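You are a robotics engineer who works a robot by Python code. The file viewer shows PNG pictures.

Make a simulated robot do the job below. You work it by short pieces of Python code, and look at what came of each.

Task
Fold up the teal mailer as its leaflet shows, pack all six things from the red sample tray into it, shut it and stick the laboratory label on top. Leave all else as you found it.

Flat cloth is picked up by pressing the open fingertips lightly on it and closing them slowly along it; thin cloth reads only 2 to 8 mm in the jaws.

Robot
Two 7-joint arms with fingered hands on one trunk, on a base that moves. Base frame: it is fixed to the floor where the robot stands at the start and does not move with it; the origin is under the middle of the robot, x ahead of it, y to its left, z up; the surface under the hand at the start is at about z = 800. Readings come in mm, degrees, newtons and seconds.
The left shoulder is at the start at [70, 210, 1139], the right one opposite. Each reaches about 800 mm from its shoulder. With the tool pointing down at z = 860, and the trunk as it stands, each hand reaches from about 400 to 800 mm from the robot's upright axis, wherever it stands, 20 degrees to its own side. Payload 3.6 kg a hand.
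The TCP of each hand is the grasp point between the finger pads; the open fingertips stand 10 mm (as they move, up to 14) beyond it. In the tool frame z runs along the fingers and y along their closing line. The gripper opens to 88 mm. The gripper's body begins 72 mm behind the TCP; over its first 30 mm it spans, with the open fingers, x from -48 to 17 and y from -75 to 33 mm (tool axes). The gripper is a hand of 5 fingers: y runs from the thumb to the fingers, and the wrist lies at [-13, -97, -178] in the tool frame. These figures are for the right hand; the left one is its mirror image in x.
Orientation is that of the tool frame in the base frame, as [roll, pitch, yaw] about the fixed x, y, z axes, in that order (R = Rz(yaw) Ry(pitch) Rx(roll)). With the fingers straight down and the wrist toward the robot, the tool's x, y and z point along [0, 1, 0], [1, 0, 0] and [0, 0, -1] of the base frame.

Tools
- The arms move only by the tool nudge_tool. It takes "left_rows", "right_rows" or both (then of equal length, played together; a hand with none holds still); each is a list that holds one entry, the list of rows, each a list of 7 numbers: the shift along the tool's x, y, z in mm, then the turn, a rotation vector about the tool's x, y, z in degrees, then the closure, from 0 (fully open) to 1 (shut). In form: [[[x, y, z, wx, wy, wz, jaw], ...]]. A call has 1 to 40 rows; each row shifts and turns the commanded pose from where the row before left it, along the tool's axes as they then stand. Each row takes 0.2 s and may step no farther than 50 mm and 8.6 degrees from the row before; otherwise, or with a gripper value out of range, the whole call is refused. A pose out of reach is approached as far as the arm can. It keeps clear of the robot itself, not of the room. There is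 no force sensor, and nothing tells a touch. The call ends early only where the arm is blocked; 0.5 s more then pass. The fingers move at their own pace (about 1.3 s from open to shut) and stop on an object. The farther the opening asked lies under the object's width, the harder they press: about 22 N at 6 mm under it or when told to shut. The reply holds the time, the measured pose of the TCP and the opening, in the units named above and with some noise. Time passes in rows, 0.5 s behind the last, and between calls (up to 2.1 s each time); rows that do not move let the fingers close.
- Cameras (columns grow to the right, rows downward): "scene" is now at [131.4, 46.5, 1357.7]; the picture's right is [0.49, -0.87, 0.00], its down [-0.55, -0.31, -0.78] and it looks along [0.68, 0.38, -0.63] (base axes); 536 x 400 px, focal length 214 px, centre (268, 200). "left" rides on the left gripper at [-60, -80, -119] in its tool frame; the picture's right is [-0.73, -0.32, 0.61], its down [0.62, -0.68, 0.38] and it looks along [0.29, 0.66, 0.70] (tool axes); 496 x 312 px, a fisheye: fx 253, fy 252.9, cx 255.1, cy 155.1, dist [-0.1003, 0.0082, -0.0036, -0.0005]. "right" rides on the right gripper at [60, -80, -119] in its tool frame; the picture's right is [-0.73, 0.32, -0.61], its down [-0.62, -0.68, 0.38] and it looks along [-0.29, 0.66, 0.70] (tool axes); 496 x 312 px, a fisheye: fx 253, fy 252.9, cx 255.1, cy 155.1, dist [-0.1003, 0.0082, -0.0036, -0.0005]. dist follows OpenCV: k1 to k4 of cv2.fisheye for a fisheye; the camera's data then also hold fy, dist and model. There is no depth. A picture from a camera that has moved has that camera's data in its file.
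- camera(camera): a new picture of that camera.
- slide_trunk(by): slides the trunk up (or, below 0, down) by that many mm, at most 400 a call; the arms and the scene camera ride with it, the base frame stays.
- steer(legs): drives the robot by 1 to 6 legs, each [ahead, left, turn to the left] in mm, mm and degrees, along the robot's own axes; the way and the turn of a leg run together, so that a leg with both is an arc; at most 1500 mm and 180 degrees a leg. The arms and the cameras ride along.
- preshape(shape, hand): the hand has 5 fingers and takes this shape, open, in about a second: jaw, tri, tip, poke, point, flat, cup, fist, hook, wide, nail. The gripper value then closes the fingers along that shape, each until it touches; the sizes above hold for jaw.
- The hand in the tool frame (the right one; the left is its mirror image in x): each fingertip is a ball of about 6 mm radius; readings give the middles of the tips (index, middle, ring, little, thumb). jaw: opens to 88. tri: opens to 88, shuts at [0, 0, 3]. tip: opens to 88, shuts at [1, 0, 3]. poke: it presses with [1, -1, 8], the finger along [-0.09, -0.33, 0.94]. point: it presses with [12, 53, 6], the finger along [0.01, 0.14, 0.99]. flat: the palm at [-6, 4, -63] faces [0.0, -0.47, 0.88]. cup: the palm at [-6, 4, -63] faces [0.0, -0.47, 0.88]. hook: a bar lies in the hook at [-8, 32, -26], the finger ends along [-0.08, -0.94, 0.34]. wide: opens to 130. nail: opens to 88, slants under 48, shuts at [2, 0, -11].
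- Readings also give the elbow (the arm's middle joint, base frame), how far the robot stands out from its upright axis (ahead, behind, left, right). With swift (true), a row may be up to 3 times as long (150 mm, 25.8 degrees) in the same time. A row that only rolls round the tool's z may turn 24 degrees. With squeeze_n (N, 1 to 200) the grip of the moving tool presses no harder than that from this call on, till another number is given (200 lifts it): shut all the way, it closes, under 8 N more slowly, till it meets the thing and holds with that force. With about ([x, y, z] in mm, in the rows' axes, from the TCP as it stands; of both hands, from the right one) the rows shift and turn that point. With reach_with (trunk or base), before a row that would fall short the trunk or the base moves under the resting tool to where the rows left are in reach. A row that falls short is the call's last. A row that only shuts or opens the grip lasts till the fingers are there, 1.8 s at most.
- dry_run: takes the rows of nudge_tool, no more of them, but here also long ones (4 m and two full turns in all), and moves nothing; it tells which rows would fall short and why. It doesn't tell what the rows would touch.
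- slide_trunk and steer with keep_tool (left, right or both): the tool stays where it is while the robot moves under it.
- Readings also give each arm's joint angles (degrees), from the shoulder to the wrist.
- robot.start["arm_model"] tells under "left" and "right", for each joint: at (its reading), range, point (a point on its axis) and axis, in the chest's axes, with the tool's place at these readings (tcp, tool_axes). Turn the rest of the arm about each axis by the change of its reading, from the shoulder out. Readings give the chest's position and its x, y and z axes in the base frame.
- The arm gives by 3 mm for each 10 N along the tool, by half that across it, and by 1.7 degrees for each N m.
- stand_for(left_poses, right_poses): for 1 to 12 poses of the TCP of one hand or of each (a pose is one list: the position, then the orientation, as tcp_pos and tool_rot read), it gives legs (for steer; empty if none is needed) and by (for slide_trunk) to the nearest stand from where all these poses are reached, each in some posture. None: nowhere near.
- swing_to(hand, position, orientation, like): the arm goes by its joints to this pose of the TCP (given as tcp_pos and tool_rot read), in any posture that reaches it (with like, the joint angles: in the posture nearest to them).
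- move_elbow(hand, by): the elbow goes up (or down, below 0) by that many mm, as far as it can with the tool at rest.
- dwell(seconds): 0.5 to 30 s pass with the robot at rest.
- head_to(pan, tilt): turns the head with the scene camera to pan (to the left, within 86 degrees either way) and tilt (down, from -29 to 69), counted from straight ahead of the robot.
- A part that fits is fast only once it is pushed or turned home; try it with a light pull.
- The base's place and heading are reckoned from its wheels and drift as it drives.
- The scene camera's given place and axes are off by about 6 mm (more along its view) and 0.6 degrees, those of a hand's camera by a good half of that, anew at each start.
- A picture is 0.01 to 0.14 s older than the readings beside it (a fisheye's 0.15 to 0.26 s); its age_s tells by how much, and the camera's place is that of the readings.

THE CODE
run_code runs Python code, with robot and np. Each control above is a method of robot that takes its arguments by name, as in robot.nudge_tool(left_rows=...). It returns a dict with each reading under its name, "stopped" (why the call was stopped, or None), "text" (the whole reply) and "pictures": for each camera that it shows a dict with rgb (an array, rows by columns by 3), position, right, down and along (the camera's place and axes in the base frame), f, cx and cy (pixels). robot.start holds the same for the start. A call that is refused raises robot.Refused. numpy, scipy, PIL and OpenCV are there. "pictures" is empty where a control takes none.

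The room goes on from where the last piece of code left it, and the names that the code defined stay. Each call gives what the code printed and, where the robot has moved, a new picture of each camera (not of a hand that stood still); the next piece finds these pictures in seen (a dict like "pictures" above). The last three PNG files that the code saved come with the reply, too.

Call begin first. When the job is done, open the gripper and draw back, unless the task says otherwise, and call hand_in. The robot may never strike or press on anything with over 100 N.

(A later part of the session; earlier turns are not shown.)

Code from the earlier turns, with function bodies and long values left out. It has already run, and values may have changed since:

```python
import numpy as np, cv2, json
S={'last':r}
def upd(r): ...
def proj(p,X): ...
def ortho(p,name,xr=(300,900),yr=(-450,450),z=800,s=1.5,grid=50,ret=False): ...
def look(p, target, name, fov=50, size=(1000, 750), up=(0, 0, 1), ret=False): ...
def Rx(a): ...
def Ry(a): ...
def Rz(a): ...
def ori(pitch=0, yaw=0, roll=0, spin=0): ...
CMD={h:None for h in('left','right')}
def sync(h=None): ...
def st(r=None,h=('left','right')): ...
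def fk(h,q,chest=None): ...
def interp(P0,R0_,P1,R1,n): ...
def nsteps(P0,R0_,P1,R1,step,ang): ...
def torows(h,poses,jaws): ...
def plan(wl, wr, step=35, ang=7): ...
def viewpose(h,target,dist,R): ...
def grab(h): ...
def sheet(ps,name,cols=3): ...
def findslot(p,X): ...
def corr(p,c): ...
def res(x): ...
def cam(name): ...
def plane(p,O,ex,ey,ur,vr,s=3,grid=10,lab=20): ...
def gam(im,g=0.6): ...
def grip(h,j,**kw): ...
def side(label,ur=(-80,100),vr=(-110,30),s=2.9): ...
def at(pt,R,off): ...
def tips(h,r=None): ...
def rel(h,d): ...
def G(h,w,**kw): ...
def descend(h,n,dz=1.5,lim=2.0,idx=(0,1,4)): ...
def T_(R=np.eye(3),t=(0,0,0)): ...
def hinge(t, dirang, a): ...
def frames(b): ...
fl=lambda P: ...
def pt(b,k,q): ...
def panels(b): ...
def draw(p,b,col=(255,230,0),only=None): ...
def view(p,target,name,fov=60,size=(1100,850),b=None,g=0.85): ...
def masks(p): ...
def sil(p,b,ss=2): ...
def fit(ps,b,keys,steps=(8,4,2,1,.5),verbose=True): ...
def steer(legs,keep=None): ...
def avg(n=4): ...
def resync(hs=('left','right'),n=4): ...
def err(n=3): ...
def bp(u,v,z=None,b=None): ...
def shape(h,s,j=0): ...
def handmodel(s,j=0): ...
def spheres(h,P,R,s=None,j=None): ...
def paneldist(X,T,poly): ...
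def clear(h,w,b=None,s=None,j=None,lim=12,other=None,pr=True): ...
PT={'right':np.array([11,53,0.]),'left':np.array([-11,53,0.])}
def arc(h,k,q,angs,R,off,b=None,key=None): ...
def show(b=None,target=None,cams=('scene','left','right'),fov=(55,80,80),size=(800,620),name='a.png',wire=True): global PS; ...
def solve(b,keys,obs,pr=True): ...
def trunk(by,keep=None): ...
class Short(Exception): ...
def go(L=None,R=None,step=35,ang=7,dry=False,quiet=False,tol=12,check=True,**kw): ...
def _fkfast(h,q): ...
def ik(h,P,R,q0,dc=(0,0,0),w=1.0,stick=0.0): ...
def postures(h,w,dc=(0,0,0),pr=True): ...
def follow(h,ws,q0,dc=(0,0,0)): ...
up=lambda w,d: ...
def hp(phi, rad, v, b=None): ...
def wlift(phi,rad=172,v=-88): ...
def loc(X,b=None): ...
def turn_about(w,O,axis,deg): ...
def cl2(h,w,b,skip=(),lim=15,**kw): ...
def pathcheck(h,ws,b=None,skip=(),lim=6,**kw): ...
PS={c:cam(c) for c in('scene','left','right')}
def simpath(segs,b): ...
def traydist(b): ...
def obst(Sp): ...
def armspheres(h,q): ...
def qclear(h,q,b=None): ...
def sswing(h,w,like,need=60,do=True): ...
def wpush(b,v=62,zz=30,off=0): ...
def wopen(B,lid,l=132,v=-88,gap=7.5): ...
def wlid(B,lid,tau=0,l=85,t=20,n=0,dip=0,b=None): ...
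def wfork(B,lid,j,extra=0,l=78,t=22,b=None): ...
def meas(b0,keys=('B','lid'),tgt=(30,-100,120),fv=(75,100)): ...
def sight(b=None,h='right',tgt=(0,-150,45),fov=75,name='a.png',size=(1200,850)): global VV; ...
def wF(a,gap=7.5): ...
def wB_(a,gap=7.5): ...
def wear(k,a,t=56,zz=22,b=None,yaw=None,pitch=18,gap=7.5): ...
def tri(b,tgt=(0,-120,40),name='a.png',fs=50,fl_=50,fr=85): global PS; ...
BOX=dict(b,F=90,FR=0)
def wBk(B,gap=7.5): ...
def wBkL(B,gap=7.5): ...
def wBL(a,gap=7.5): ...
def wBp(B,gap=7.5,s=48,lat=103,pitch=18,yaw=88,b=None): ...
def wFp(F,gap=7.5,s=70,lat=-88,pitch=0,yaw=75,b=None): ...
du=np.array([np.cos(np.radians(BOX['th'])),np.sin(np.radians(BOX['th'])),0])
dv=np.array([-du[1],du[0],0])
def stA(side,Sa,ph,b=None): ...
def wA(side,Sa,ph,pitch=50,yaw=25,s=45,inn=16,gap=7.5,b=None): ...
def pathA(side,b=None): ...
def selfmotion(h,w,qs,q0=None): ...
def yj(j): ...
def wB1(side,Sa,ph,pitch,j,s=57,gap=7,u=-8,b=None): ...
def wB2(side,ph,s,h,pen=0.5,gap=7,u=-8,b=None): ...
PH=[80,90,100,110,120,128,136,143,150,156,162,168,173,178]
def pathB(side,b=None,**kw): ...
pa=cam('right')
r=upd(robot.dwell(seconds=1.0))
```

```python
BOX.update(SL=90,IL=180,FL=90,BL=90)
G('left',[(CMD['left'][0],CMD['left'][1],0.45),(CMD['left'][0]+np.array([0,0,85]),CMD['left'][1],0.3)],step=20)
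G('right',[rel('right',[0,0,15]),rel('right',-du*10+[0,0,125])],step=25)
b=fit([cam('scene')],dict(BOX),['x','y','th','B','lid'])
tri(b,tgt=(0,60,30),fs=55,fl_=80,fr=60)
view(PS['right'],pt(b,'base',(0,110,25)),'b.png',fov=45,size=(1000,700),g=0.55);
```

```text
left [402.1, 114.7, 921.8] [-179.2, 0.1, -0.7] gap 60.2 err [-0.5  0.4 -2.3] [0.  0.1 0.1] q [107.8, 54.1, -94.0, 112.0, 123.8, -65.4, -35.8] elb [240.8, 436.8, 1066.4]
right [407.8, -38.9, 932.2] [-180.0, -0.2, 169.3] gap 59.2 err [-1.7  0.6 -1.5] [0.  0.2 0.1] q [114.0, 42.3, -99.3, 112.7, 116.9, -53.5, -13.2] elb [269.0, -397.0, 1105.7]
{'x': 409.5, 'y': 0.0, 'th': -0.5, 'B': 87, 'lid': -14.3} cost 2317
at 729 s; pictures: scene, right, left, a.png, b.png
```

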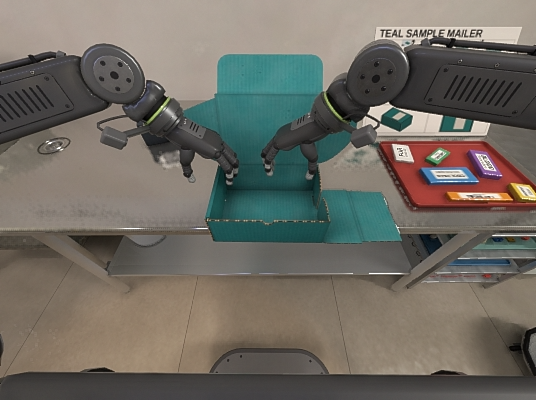

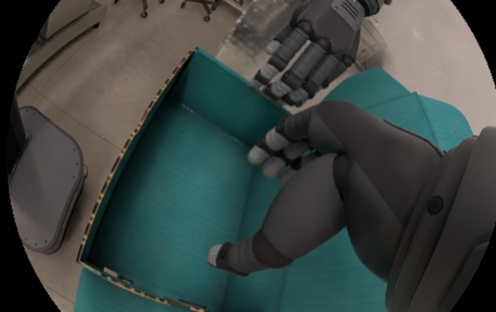

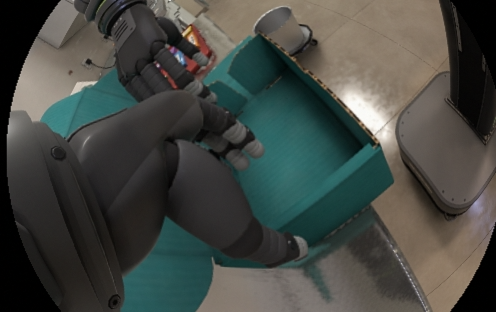

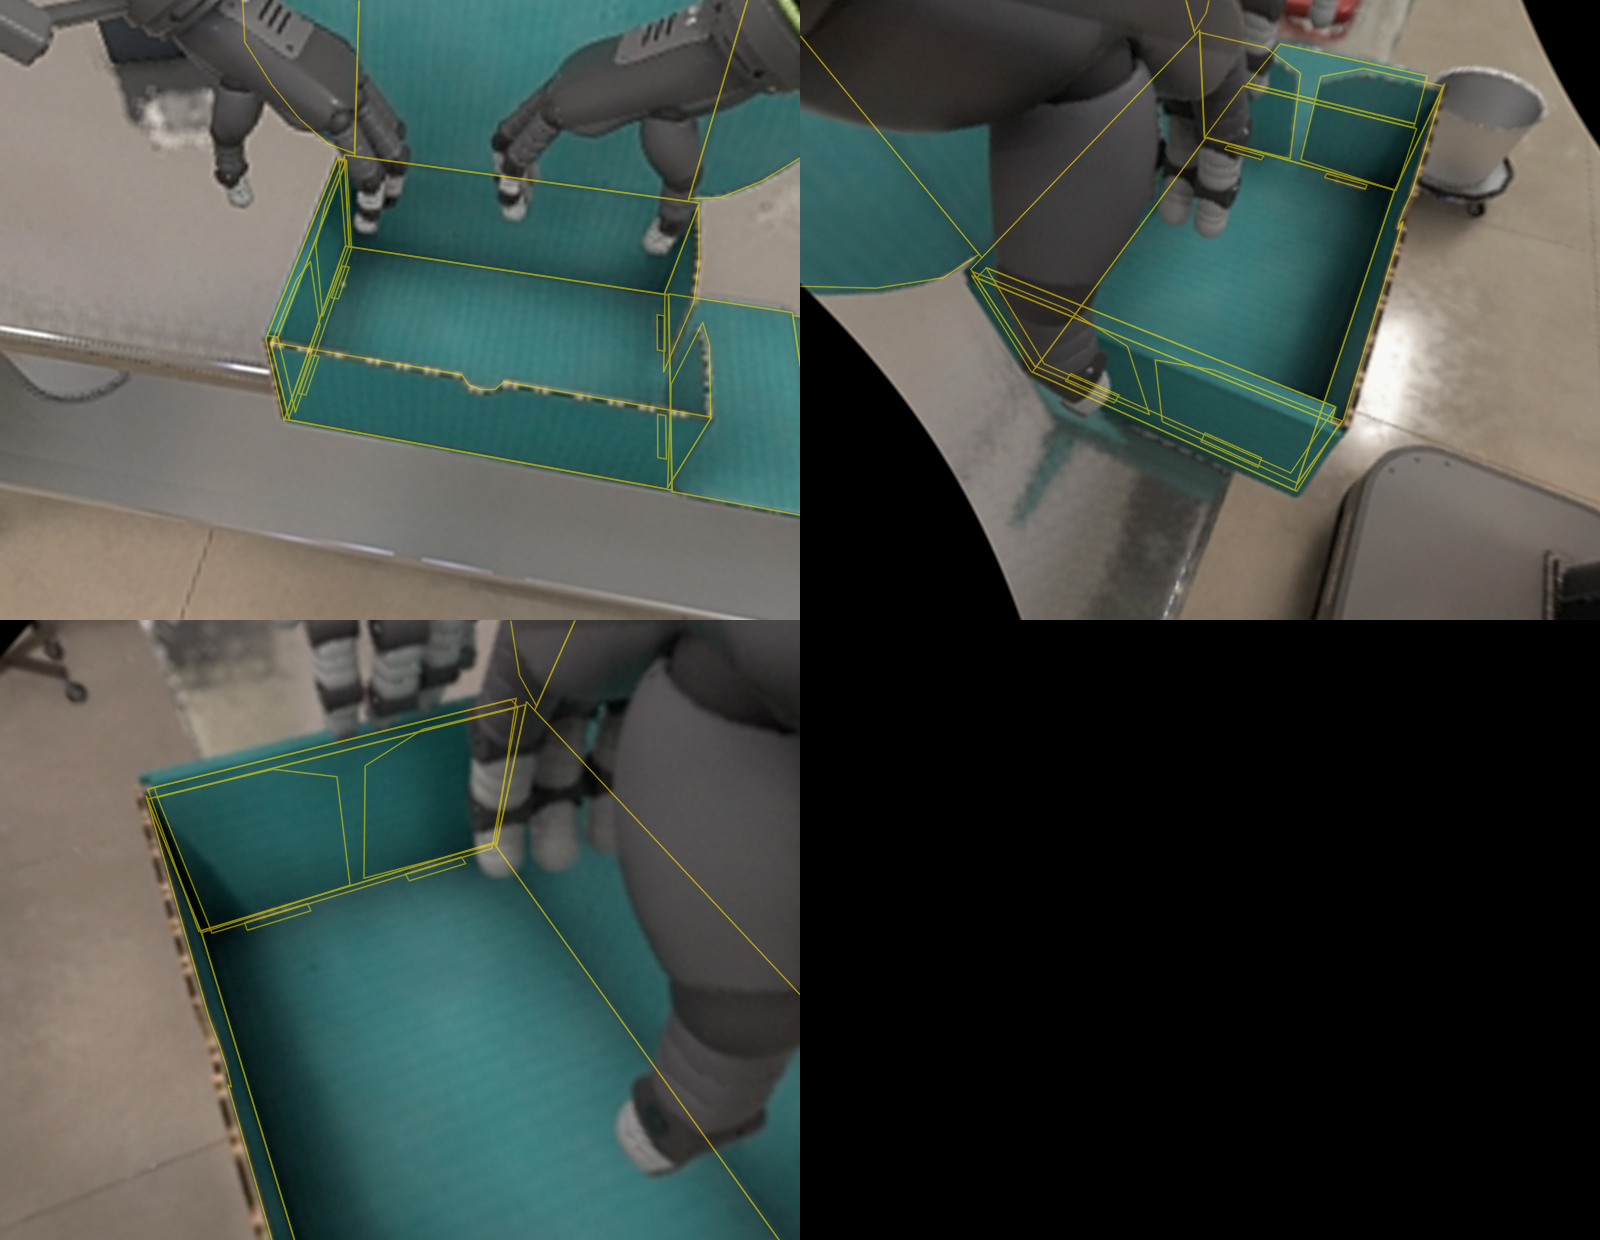

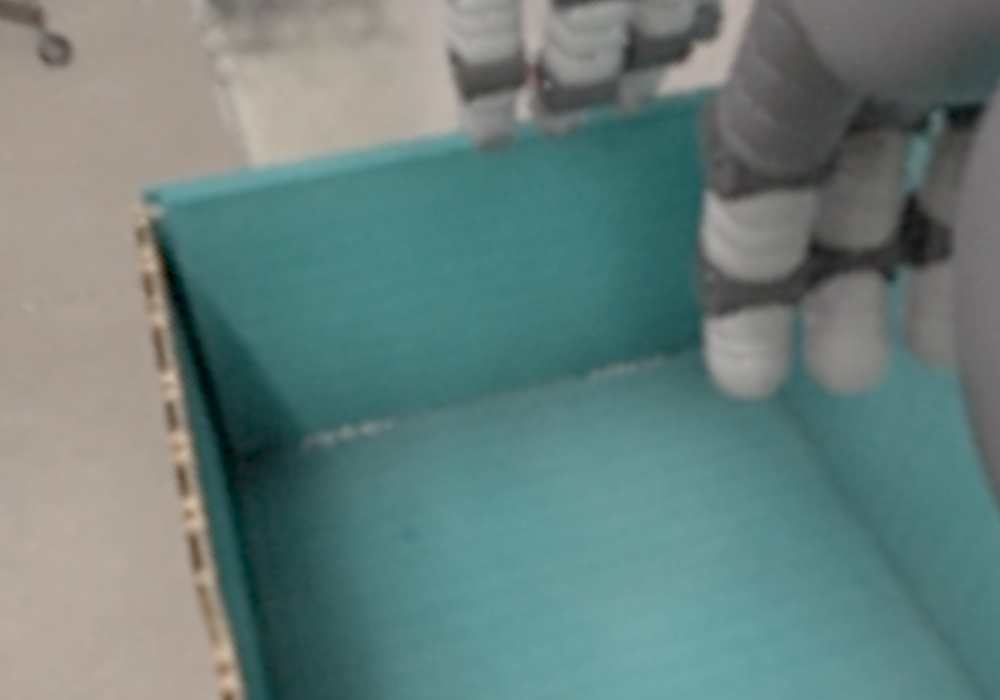

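```python
BOX.update(x=409.3,y=-0.5,th=-0.6,B=88,lid=-15,SL=88.5)
du=np.array([np.cos(np.radians(BOX['th'])),np.sin(np.radians(BOX['th'])),0]); dv=np.array([-du[1],du[0],0])
w=at(bp(5,-200,925),ori(15,75),PT['right'])
pathcheck('right',[rel('right',[0,-60,10]),w],lim=15)
G('right',[rel('right',[0,-60,10]),w],step=30)
shape('right','point')
WHL=(bp(11,38,808.9),ori(0,-80+BOX['th']))
ws=[up(WHL,110),up(WHL,6)]
pathcheck('left',ws,lim=12,skip=('base',))
G('left',ws,step=20); G('left',[WHL],step=5)
PA=pathA('R')
wS=wA('R',0,0,45,40,gap=35,inn=17); wS0=wA('R',0,0,45,40,gap=35,inn=-22)
ws=[at(bp(-45,-235,890),ori(30,55),PT['right']),at(bp(-97,-252,850),ori(42,39),PT['right']),wS0,wS]
pathcheck('right',ws,lim=12)
go(R=ws+[w for _,_,w in PA[1:]],dry=True)
selfmotion('right',CMD['right'],[120,107,95,80,60,40])
```

```text
right path 16 steps; worst []
right [407.1, -254.2, 910.2] [165.0, -0.1, 165.1] gap 59.2 err [-2.5 -1.4 -1.1] [0.  0.1 0.1] q [99.7, 81.4, -93.1, 111.7, 133.7, -60.1, -54.1] elb [113.8, -510.0, 1029.1]
right point [[12.6, 52.2, 0.4], [-7.7, -5.3, -47.8], [-20.9, -8.0, -53.3], [-31.2, -8.0, -56.0], [15.0, 26.0, -22.4]] None
left path 13 steps; worst [((5.4, 'table', 'f0'), 12)]
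left [422.3, 35.6, 813.5] [-179.9, -0.1, 9.3] gap 60.3 err [ 1.6 -1.8 -1.4] [ 0.1 -0.1 -0.1] q [97.0, 42.1, -105.4, 112.6, 100.1, -42.0, -15.8] elb [287.5, 390.5, 1048.5]
left [422.6, 35.6, 811.1] [179.7, -0.4, 9.4] gap 59.6 err [ 1.9 -1.8  2.2] [-0.2 -0.4 -0. ] q [96.7, 42.2, -105.3, 112.5, 99.8, -41.6, -15.8] elb [288.2, 390.7, 1051.4]
right path 21 steps; worst [((8.8, 'IR', 'f0'), 20)]
34 rows: ['every row is in reach']
[ 120.   79. -118.  111.  138.  -56.  -59.] e 0.0 elbow [ 119. -511. 1058.]
[ 107.   80. -104.  111.  135.  -58.  -57.] e 0.0 elbow [ 120. -512. 1046.]
[ 95.  80. -90. 111. 133. -59. -55.] e 0.0 elbow [ 120. -512. 1036.]
[ 80.  80. -74. 111. 130. -61. -53.] e 0.0 elbow [ 121. -512. 1023.]
[ 60.  78. -51. 111. 125. -65. -50.] e 0.0 elbow [ 124. -510. 1001.]
[ 40.  71. -25. 111. 118. -73. -45.] e 0.0 elbow [ 133. -500.  960.]
at 738 s; pictures: scene, right, left
```

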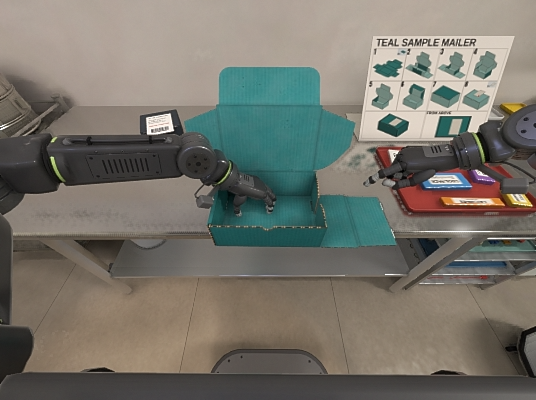

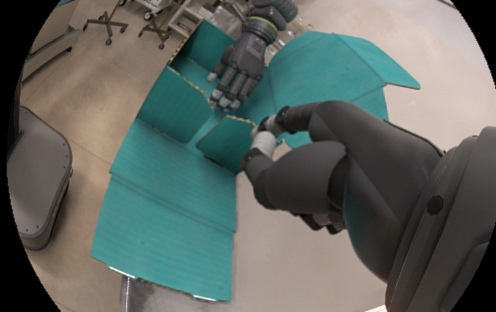

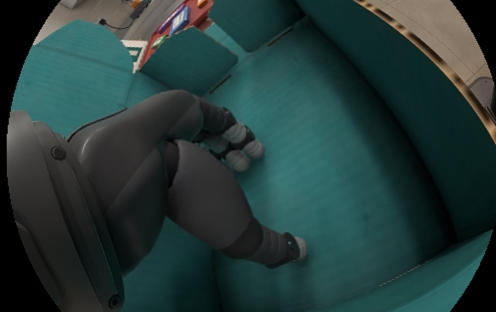

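```python
G('right',ws[:3],step=25)
st(); print(S['last']['chest position'])
tri(BOX,tgt=(-40,-200,0),fs=55,fl_=80,fr=80)
```

```text
right [286.2, -284.5, 726.7] [135.1, -0.1, 129.4] gap 0.4 err [-2.5  0.3 -1.8] [0.  0.1 0. ] q [126.8, 147.5, -147.8, 128.2, 127.8, -40.6, -88.0] elb [-145.1, -389.5, 826.6]
left [421.6, 37.3, 812.8] [179.7, -0.3, 9.4] gap 56.7 err [ 0.9 -0.1  3.9] [-0.2 -0.3 -0. ] q [104.0, 41.6, -108.7, 112.7, 106.9, -41.2, -17.5] elb [287.2, 392.5, 1047.3]
right [286.2, -284.5, 726.7] [135.1, -0.1, 129.4] gap 0.4 err [-2.5  0.3 -1.8] [0.  0.1 0. ] q [126.8, 147.5, -147.8, 128.2, 127.8, -40.6, -88.0] elb [-145.1, -389.5, 826.6]
[-28.0, -3.7, 998.9]
at 743 s; pictures: scene, right, a.png
```

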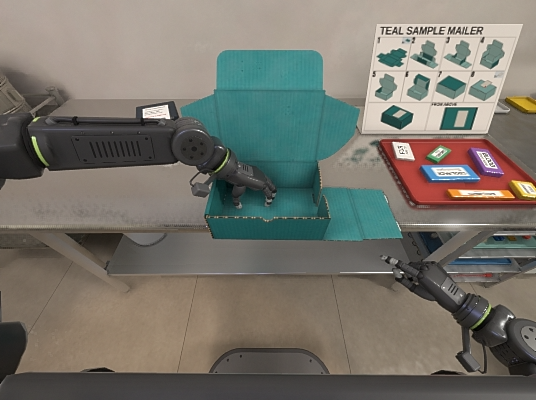

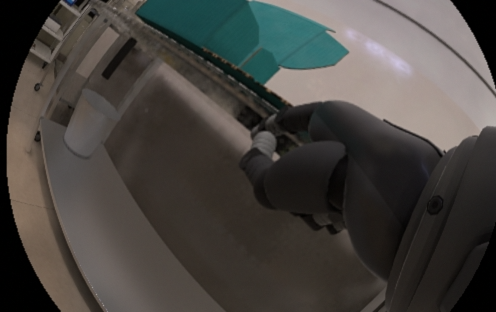

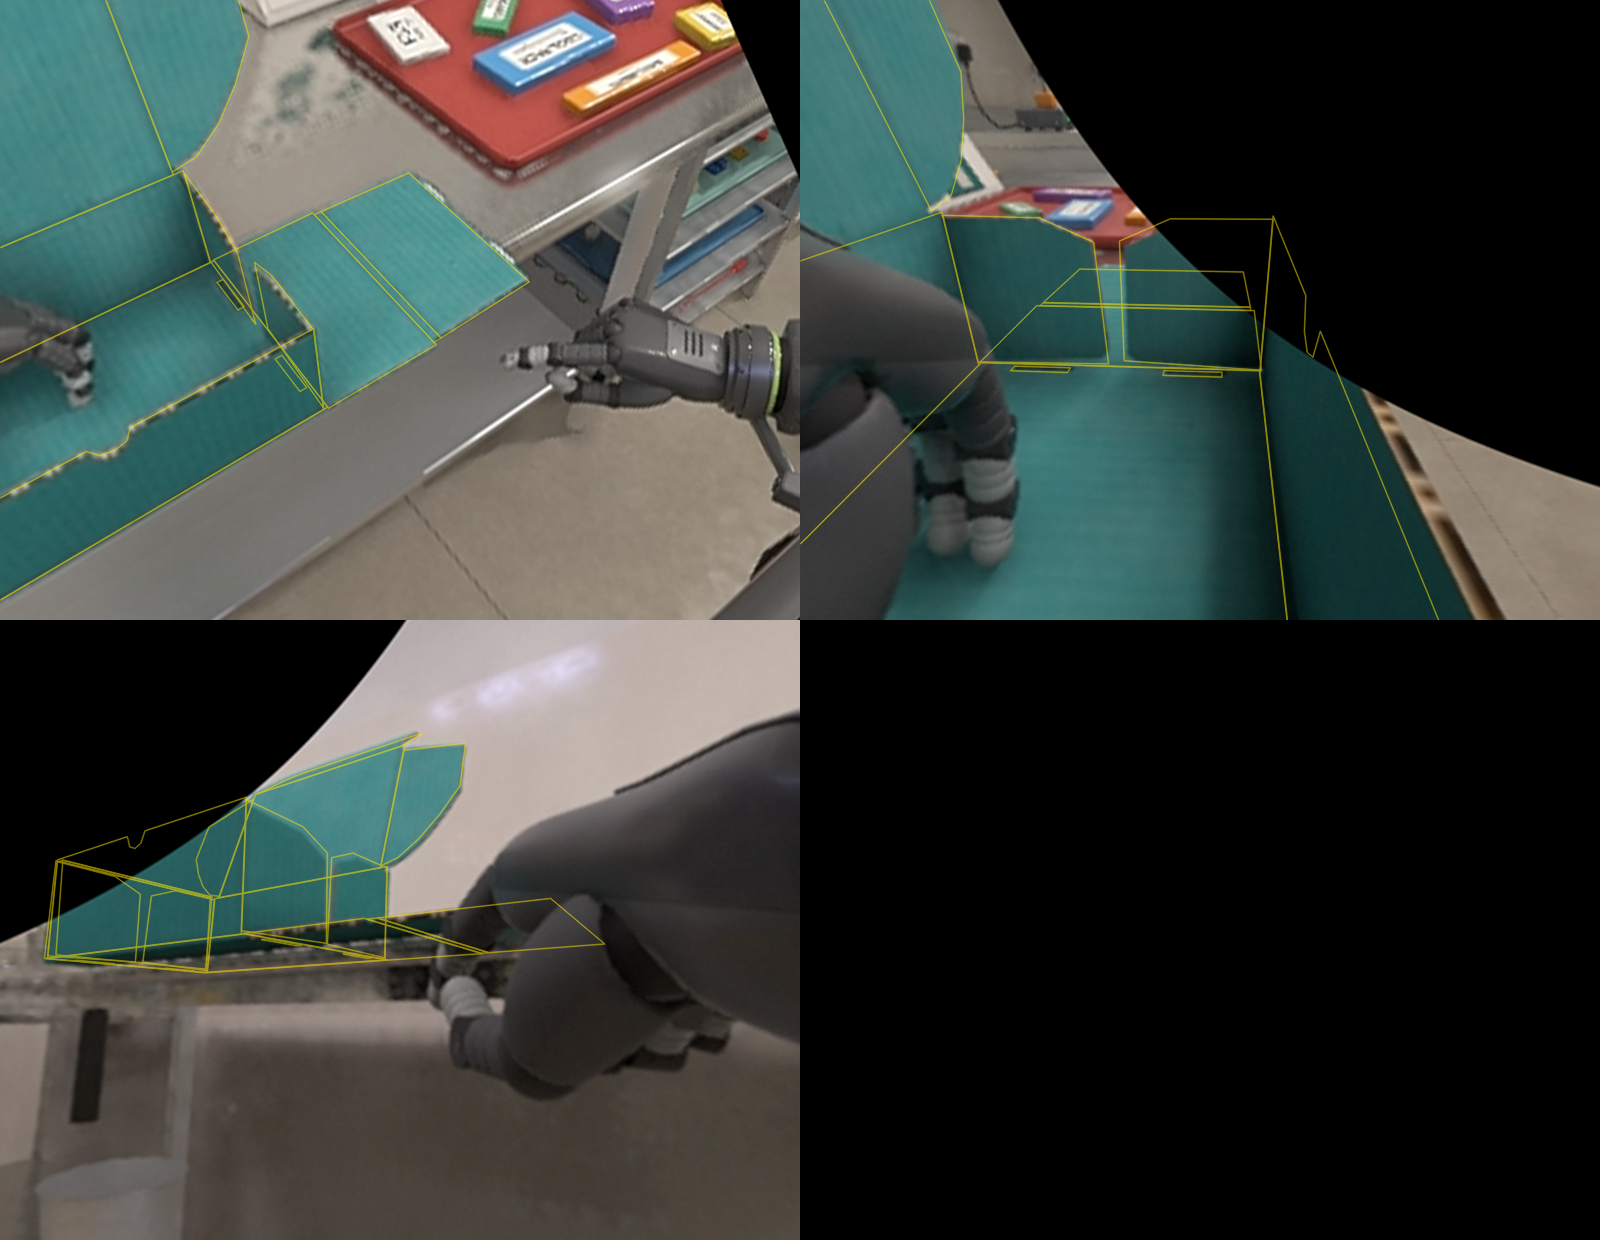

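```python
go(R=[wS]+[w for _,_,w in PA[1:]],dry=True)
G('right',[wS],step=10)
G('right',[w for _,_,w in PA[:5]],step=10,ang=4)
G('right',[w for _,_,w in PA[5:8]],step=12,ang=5)
st(None,['left'])
tri(stA('R',56,15),tgt=(0,-150,50),fs=55,fl_=80,fr=90)
```

```text
24 rows: ['every row is in reach']
right [325.9, -284.0, 727.0] [135.1, -0.1, 129.4] gap 0.4 err [-1.8  1.2 -1.5] [0.  0.1 0. ] q [138.4, 147.8, -147.8, 128.2, 114.8, -43.5, -71.1] elb [-106.5, -384.5, 774.4]
right [335.3, -266.8, 836.6] [139.0, -0.1, 137.3] gap 80.5 err [-1.6  1.4 -3.4] [-0.2  0.3 -0.1] q [150.5, 145.0, -142.9, 133.4, 105.7, -57.5, -49.6] elb [-57.0, -404.2, 804.3]
right [371.5, -234.1, 888.4] [149.3, -0.3, 161.4] gap 80.5 err [-0.9 -0.1 -1.9] [ 0.2  0.3 -0. ] q [143.5, 93.4, -147.8, 121.4, 145.7, -45.5, -69.6] elb [58.7, -520.3, 1006.0]
left [422.0, 37.0, 812.7] [179.7, -0.2, 9.3] gap 58.0 err [ 1.3 -0.4  3.8] [-0.3 -0.2 -0.1] q [98.4, 42.1, -106.3, 112.5, 101.8, -41.3, -16.6] elb [287.3, 395.6, 1049.1]
at 750 s; pictures: scene, right, a.png
```

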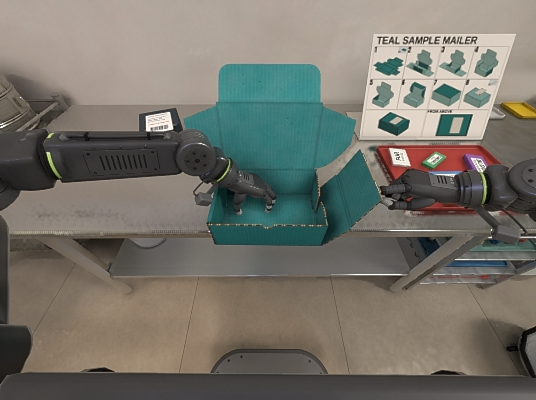

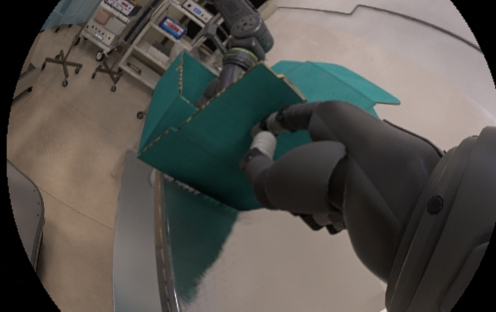

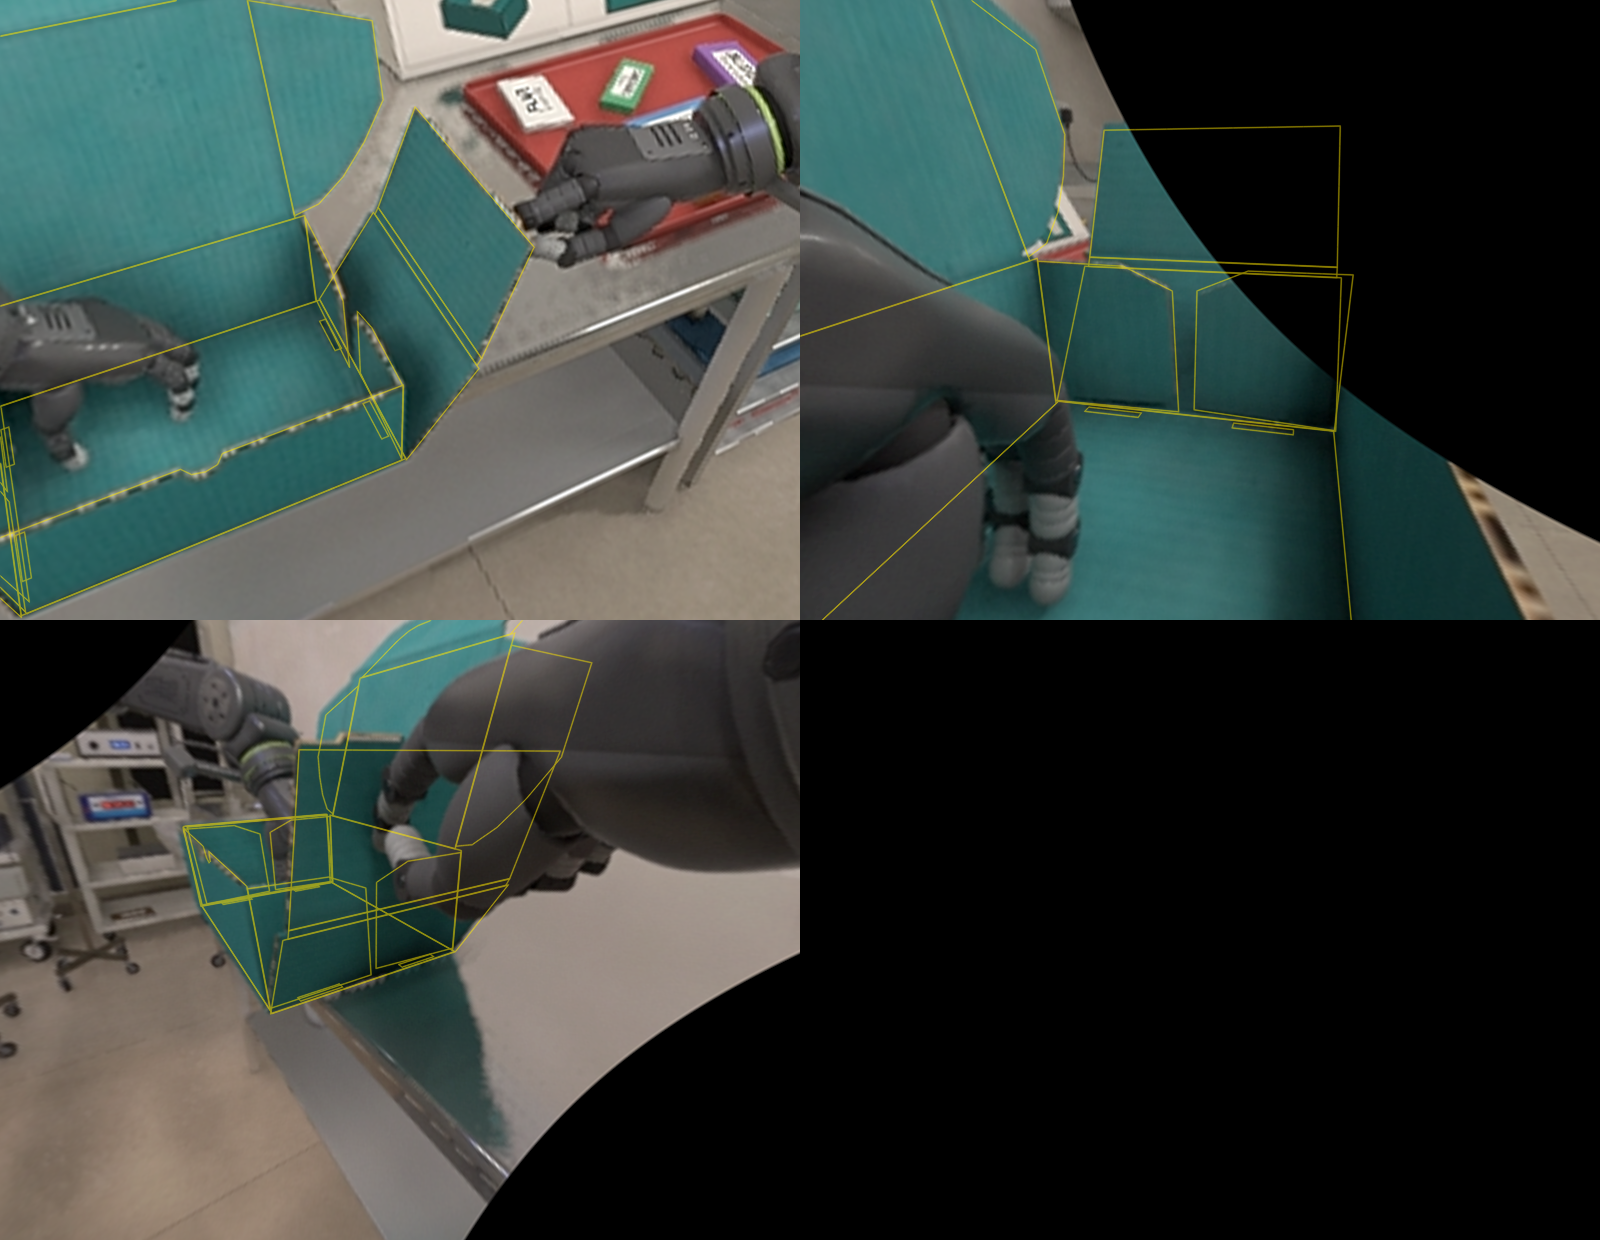

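```python
G('right',[w for _,_,w in PA[8:11]],step=12,ang=5)
pa=cam('scene')
G('right',[w for _,_,w in PA[11:16]],step=8,ang=5)
st(None,['left'])
tri(stA('R',90,80),tgt=(0,-100,70),fs=45,fl_=80,fr=90)
```

```text
right [384.6, -178.9, 909.3] [152.9, -0.4, 169.6] gap 80.5 err [-1.5 -0.4 -2.2] [0.2 0.4 0.2] q [125.2, 77.0, -130.5, 119.9, 154.2, -41.6, -72.8] elb [127.7, -507.2, 1067.1]
right [385.4, -119.7, 882.1] [155.5, -0.1, 169.6] gap 80.5 err [-1.1  1.3 -1.1] [0.5 0.  0.2] q [106.2, 69.4, -115.7, 123.8, 141.0, -29.8, -61.5] elb [174.3, -493.2, 1064.0]
left [421.8, 35.9, 812.8] [179.7, -0.1, 9.3] gap 58.1 err [ 1.1 -1.5  3.9] [-0.3 -0.1 -0.1] q [97.0, 41.6, -107.9, 112.1, 100.1, -39.3, -16.7] elb [291.2, 391.4, 1062.7]
at 754 s; pictures: scene, right, a.png
```

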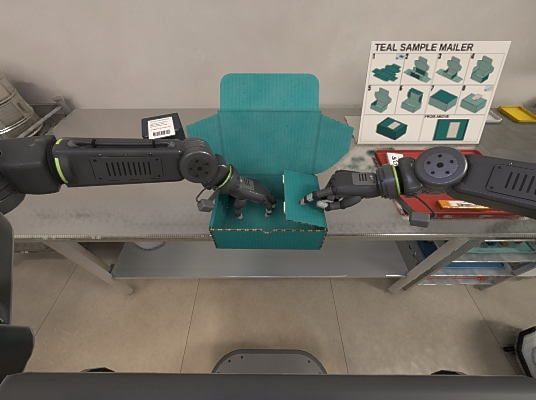

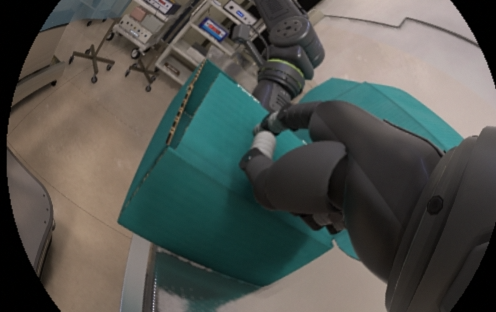

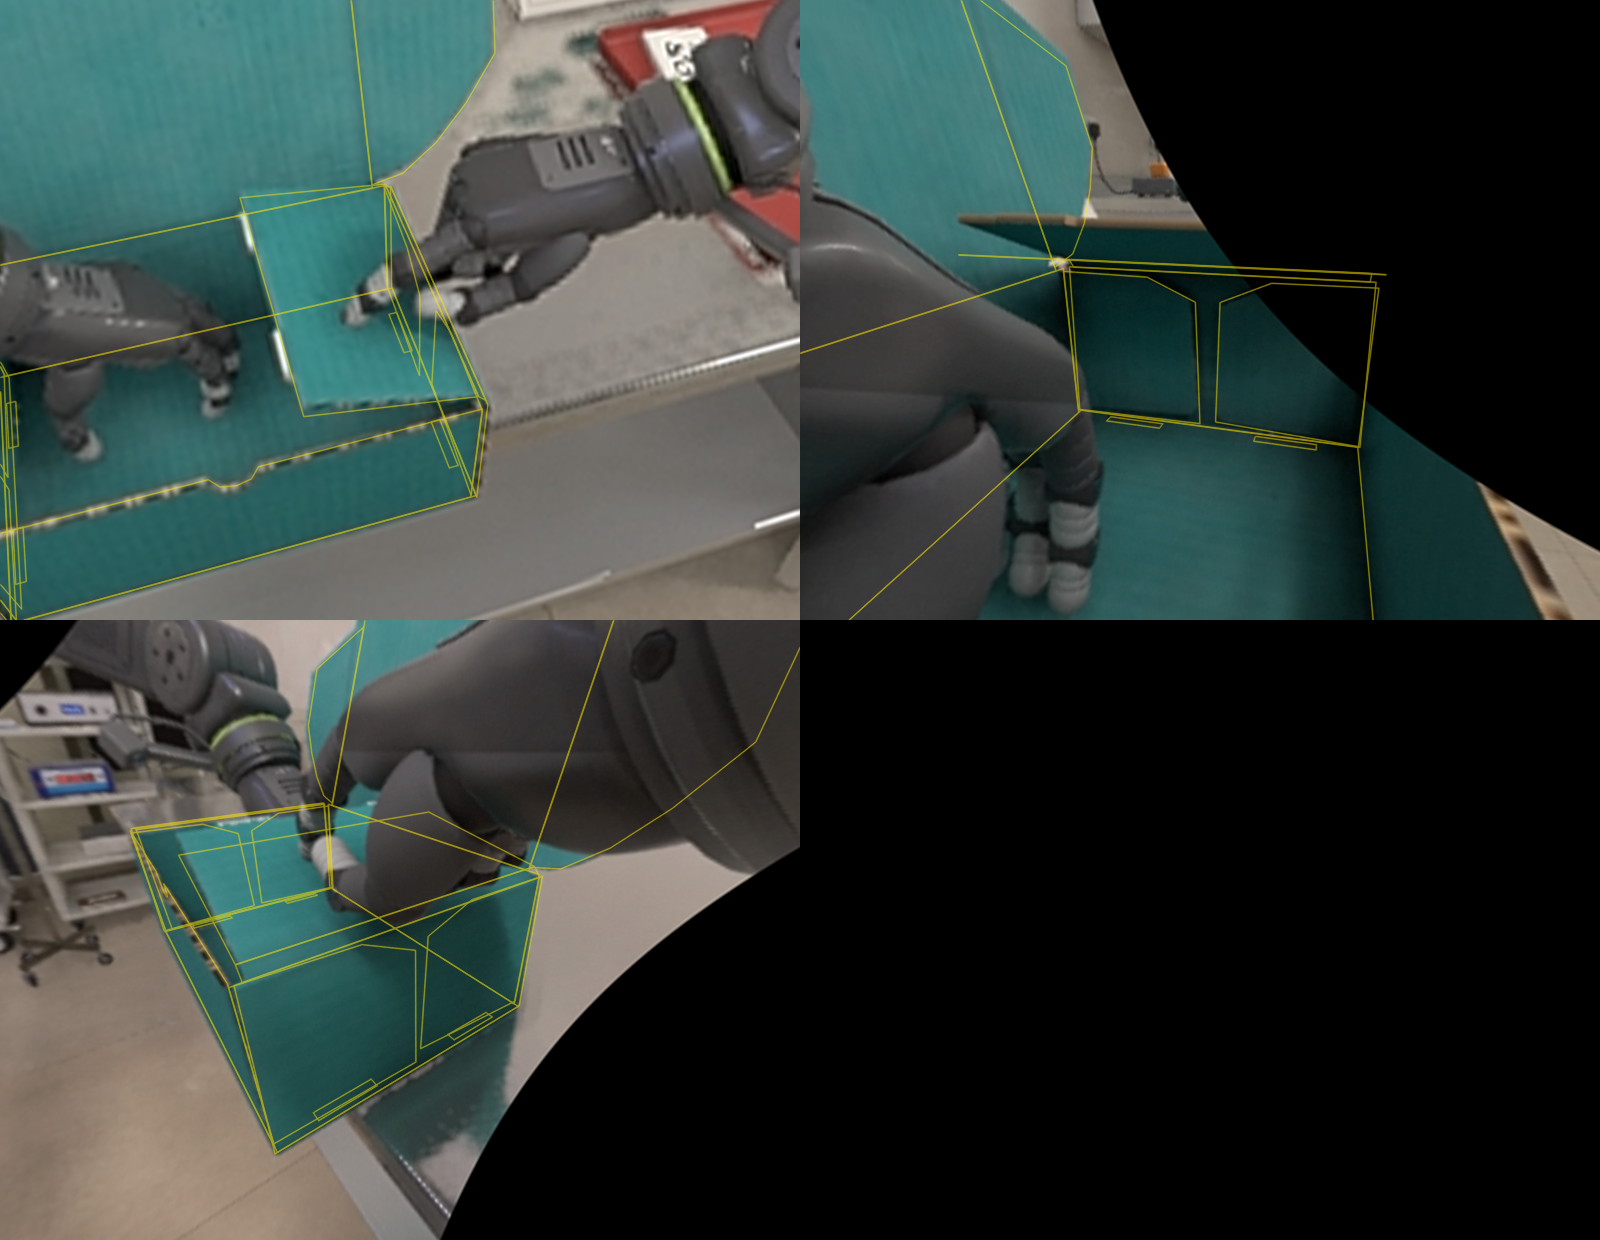

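```python
back=[wA('R',Sa,ph,pitch=25,yaw=80,inn=50,gap=g) for Sa,ph,g in ((90,60,7.5),(90,40,7.5),(85,25,7.5),(72,22,7.5),(60,20,10),(55,20,35))]
G('right',back,step=14)
G('right',[rel('right',-dv*22+[0,0,12])])
shape('right','jaw',0.21)
def pathB(side,b=None,**kw): return [(ph,)+wB2(side,ph,np.interp(ph,[80,120,150,162,180],[58,58,59,53,44]),np.interp(ph,[80,100,135,150,162,180],[58,54,42,36,36,41]),b=b,**kw) for ph in PH]
PB=pathB('R')
for ph,w,p in PB: print(ph,'pitch %.0f j %.2f'%(p,w[2]),w[0].round(),cl2('right',w,stA('R',90,ph),lim=7,s='jaw',j=w[2])[3:])
B1=[(63,33,30),(63,33,7),(72,36,7),(81,39,7),(90,42,7),(90,55,7),(90,68,7)]
ws=[wB1('R',Sa,ph,36,0.21,gap=g) for Sa,ph,g in B1]
go(R=ws+[w for _,w,_ in PB],dry=True)
G('right',ws[:1],step=20)
tri(stA('R',63,33),tgt=(0,-130,70),fs=45,fl_=80,fr=90)
```

```text
right [384.6, -262.7, 881.4] [154.9, -0.2, 169.4] gap 0.0 err [-0.4  0.9 -5.9] [ 0.1  0.2 -0. ] q [105.0, 85.8, -113.7, 110.1, 149.9, -55.7, -80.7] elb [90.9, -516.4, 1048.0]
right [384.3, -285.1, 896.6] [154.9, -0.2, 169.5] gap 0.0 err [-0.5  0.5 -2.7] [0.1 0.2 0.1] q [106.4, 87.2, -114.0, 107.2, 150.5, -59.9, -81.9] elb [87.7, -516.4, 1052.8]
right jaw [[5.4, 40.0, 3.0], [-9.1, 41.1, 2.5], [-23.2, 41.1, -0.1], [-35.9, 41.0, -12.9], [0.0, -41.2, 2.0]] None
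80 pitch 36 j 0.21 [400. -93. 885.] [(-0.4, 'FR', 'th'), (2.1, 'IR', 'f2')]
90 pitch 30 j 0.24 [400. -92. 879.] [(-0.5, 'FR', 'th'), (2.0, 'IR', 'f2')]
100 pitch 24 j 0.28 [400. -91. 873.] [(-0.6, 'IR', 'f1'), (1.9, 'IR', 'f2')]
110 pitch 19 j 0.32 [400. -92. 866.] [(-0.6, 'IR', 'f1'), (1.7, 'IR', 'f2')]
120 pitch 14 j 0.37 [400. -93. 859.] [(-0.6, 'IR', 'f1'), (1.5, 'IR', 'f2')]
128 pitch 11 j 0.42 [400. -94. 854.] [(-0.7, 'IR', 'f1'), (1.3, 'IR', 'f2')]
136 pitch 7 j 0.48 [400. -96. 849.] [(-0.7, 'IR', 'f1'), (1.1, 'IR', 'f2')]
143 pitch 5 j 0.54 [400. -99. 845.] [(-0.7, 'IR', 'f1'), (0.9, 'IR', 'f2')]
150 pitch 2 j 0.60 [ 400. -101.  841.] [(-0.7, 'IR', 'f1'), (0.7, 'IR', 'f2')]
156 pitch 1 j 0.67 [ 400. -104.  840.] [(-0.7, 'IR', 'f1'), (0.4, 'IR', 'f2')]
162 pitch 1 j 0.74 [ 400. -107.  840.] [(-0.7, 'IR', 'f1'), (0.1, 'IR', 'f2')]
168 pitch -1 j 0.81 [ 400. -110.  841.] [(-0.8, 'IR', 'f1'), (-0.1, 'IR', 'f2')]
173 pitch -2 j 0.86 [ 400. -112.  842.] [(-0.8, 'IR', 'f1'), (-0.3, 'IR', 'f2')]
178 pitch -3 j 0.91 [ 400. -114.  844.] [(-0.8, 'IR', 'f1'), (-0.5, 'IR', 'f2')]
23 rows: ['every row is in reach']
right [398.2, -214.2, 917.7] [143.8, -0.2, 179.3] gap 68.2 err [-0.8  2.1 -2.3] [ 0.2  0.2 -0.1] q [94.3, 76.7, -104.9, 104.3, 164.9, -60.2, -92.7] elb [141.5, -503.8, 1060.4]
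at 763 s; pictures: scene, right, a.png
```

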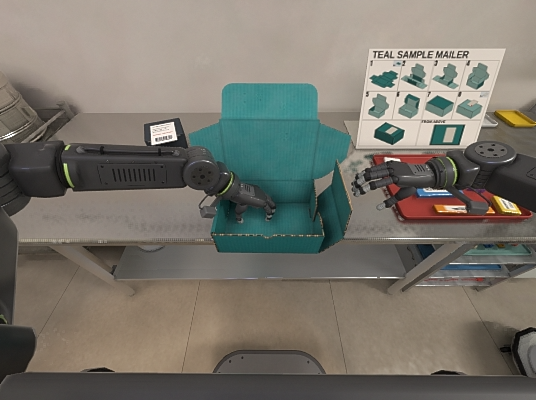

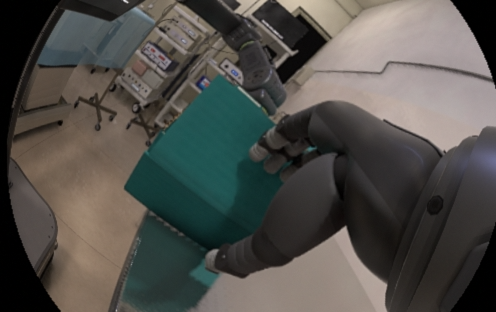

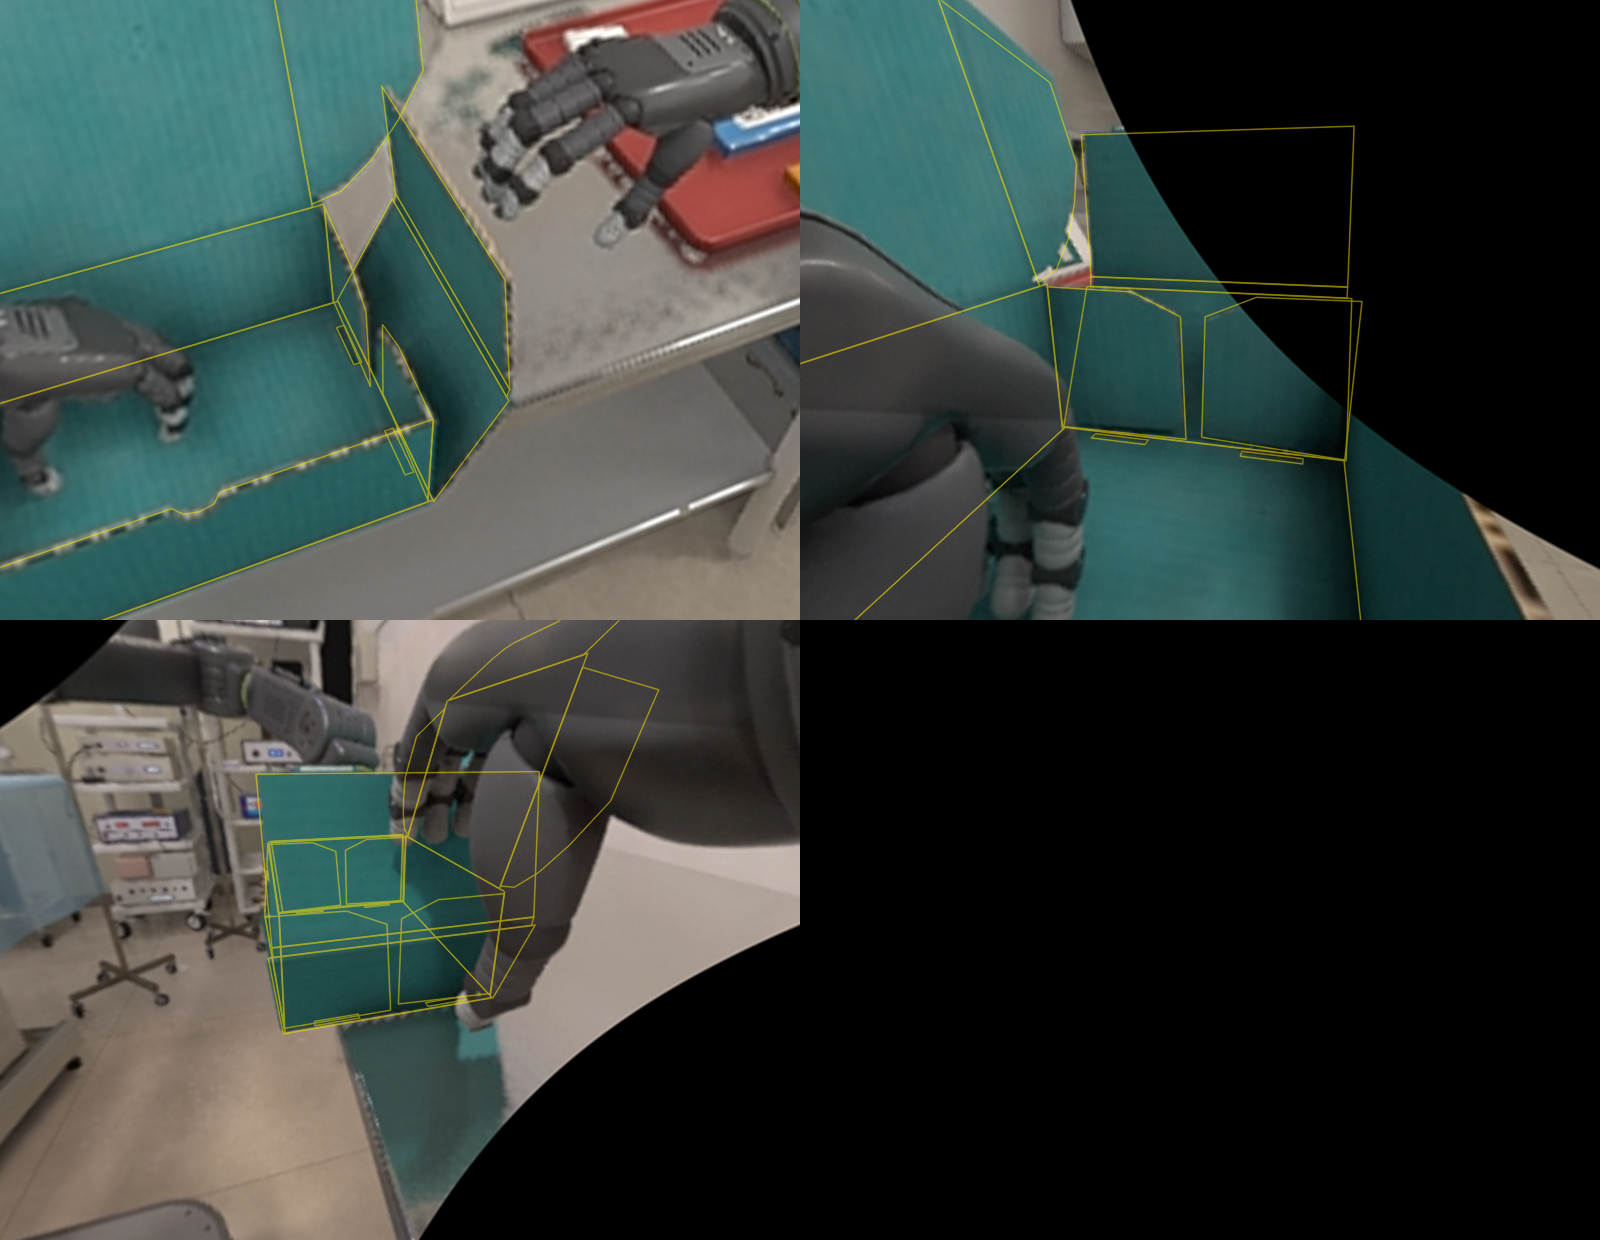

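```python
G('right',ws[1:]+[PB[0][1]],step=10,squeeze_n=200)
G('right',[w for _,w,_ in PB[1:4]],step=12,ang=7.5)
print(S['last']['right_fingertips']); st(None,['left'])
tri(stA('R',90,110),tgt=(0,-100,60),fs=40,fl_=70,fr=80)
```

```text
right [400.1, -93.6, 882.2] [144.1, -0.2, 179.3] gap 68.3 err [-0.2 -0.2 -2.8] [ 0.2  0.2 -0.1] q [68.8, 63.2, -80.8, 112.2, 147.8, -41.4, -78.5] elb [196.9, -473.7, 1002.9]
right [400.5, -91.2, 864.3] [160.9, 0.0, 179.0] gap 59.7 err [ 0.2  0.4 -1.6] [ 0.  -0.  -0.4] q [81.8, 59.6, -91.0, 114.5, 126.6, -42.3, -55.8] elb [220.4, -464.6, 1031.1]
[[5.5, 34.9, 3.2], [-9.3, 36.9, 3.4], [-22.9, 32.6, 0.5], [-35.2, 30.9, -8.1], [0.1, -35.2, 3.5]]
left [421.7, 35.8, 812.7] [179.6, -0.2, 9.3] gap 58.8 err [ 1.  -1.6  3.8] [-0.4 -0.3 -0.1] q [95.1, 41.1, -109.2, 111.4, 98.1, -37.3, -16.8] elb [293.8, 386.8, 1070.8]
at 769 s; pictures: scene, right, a.png
```

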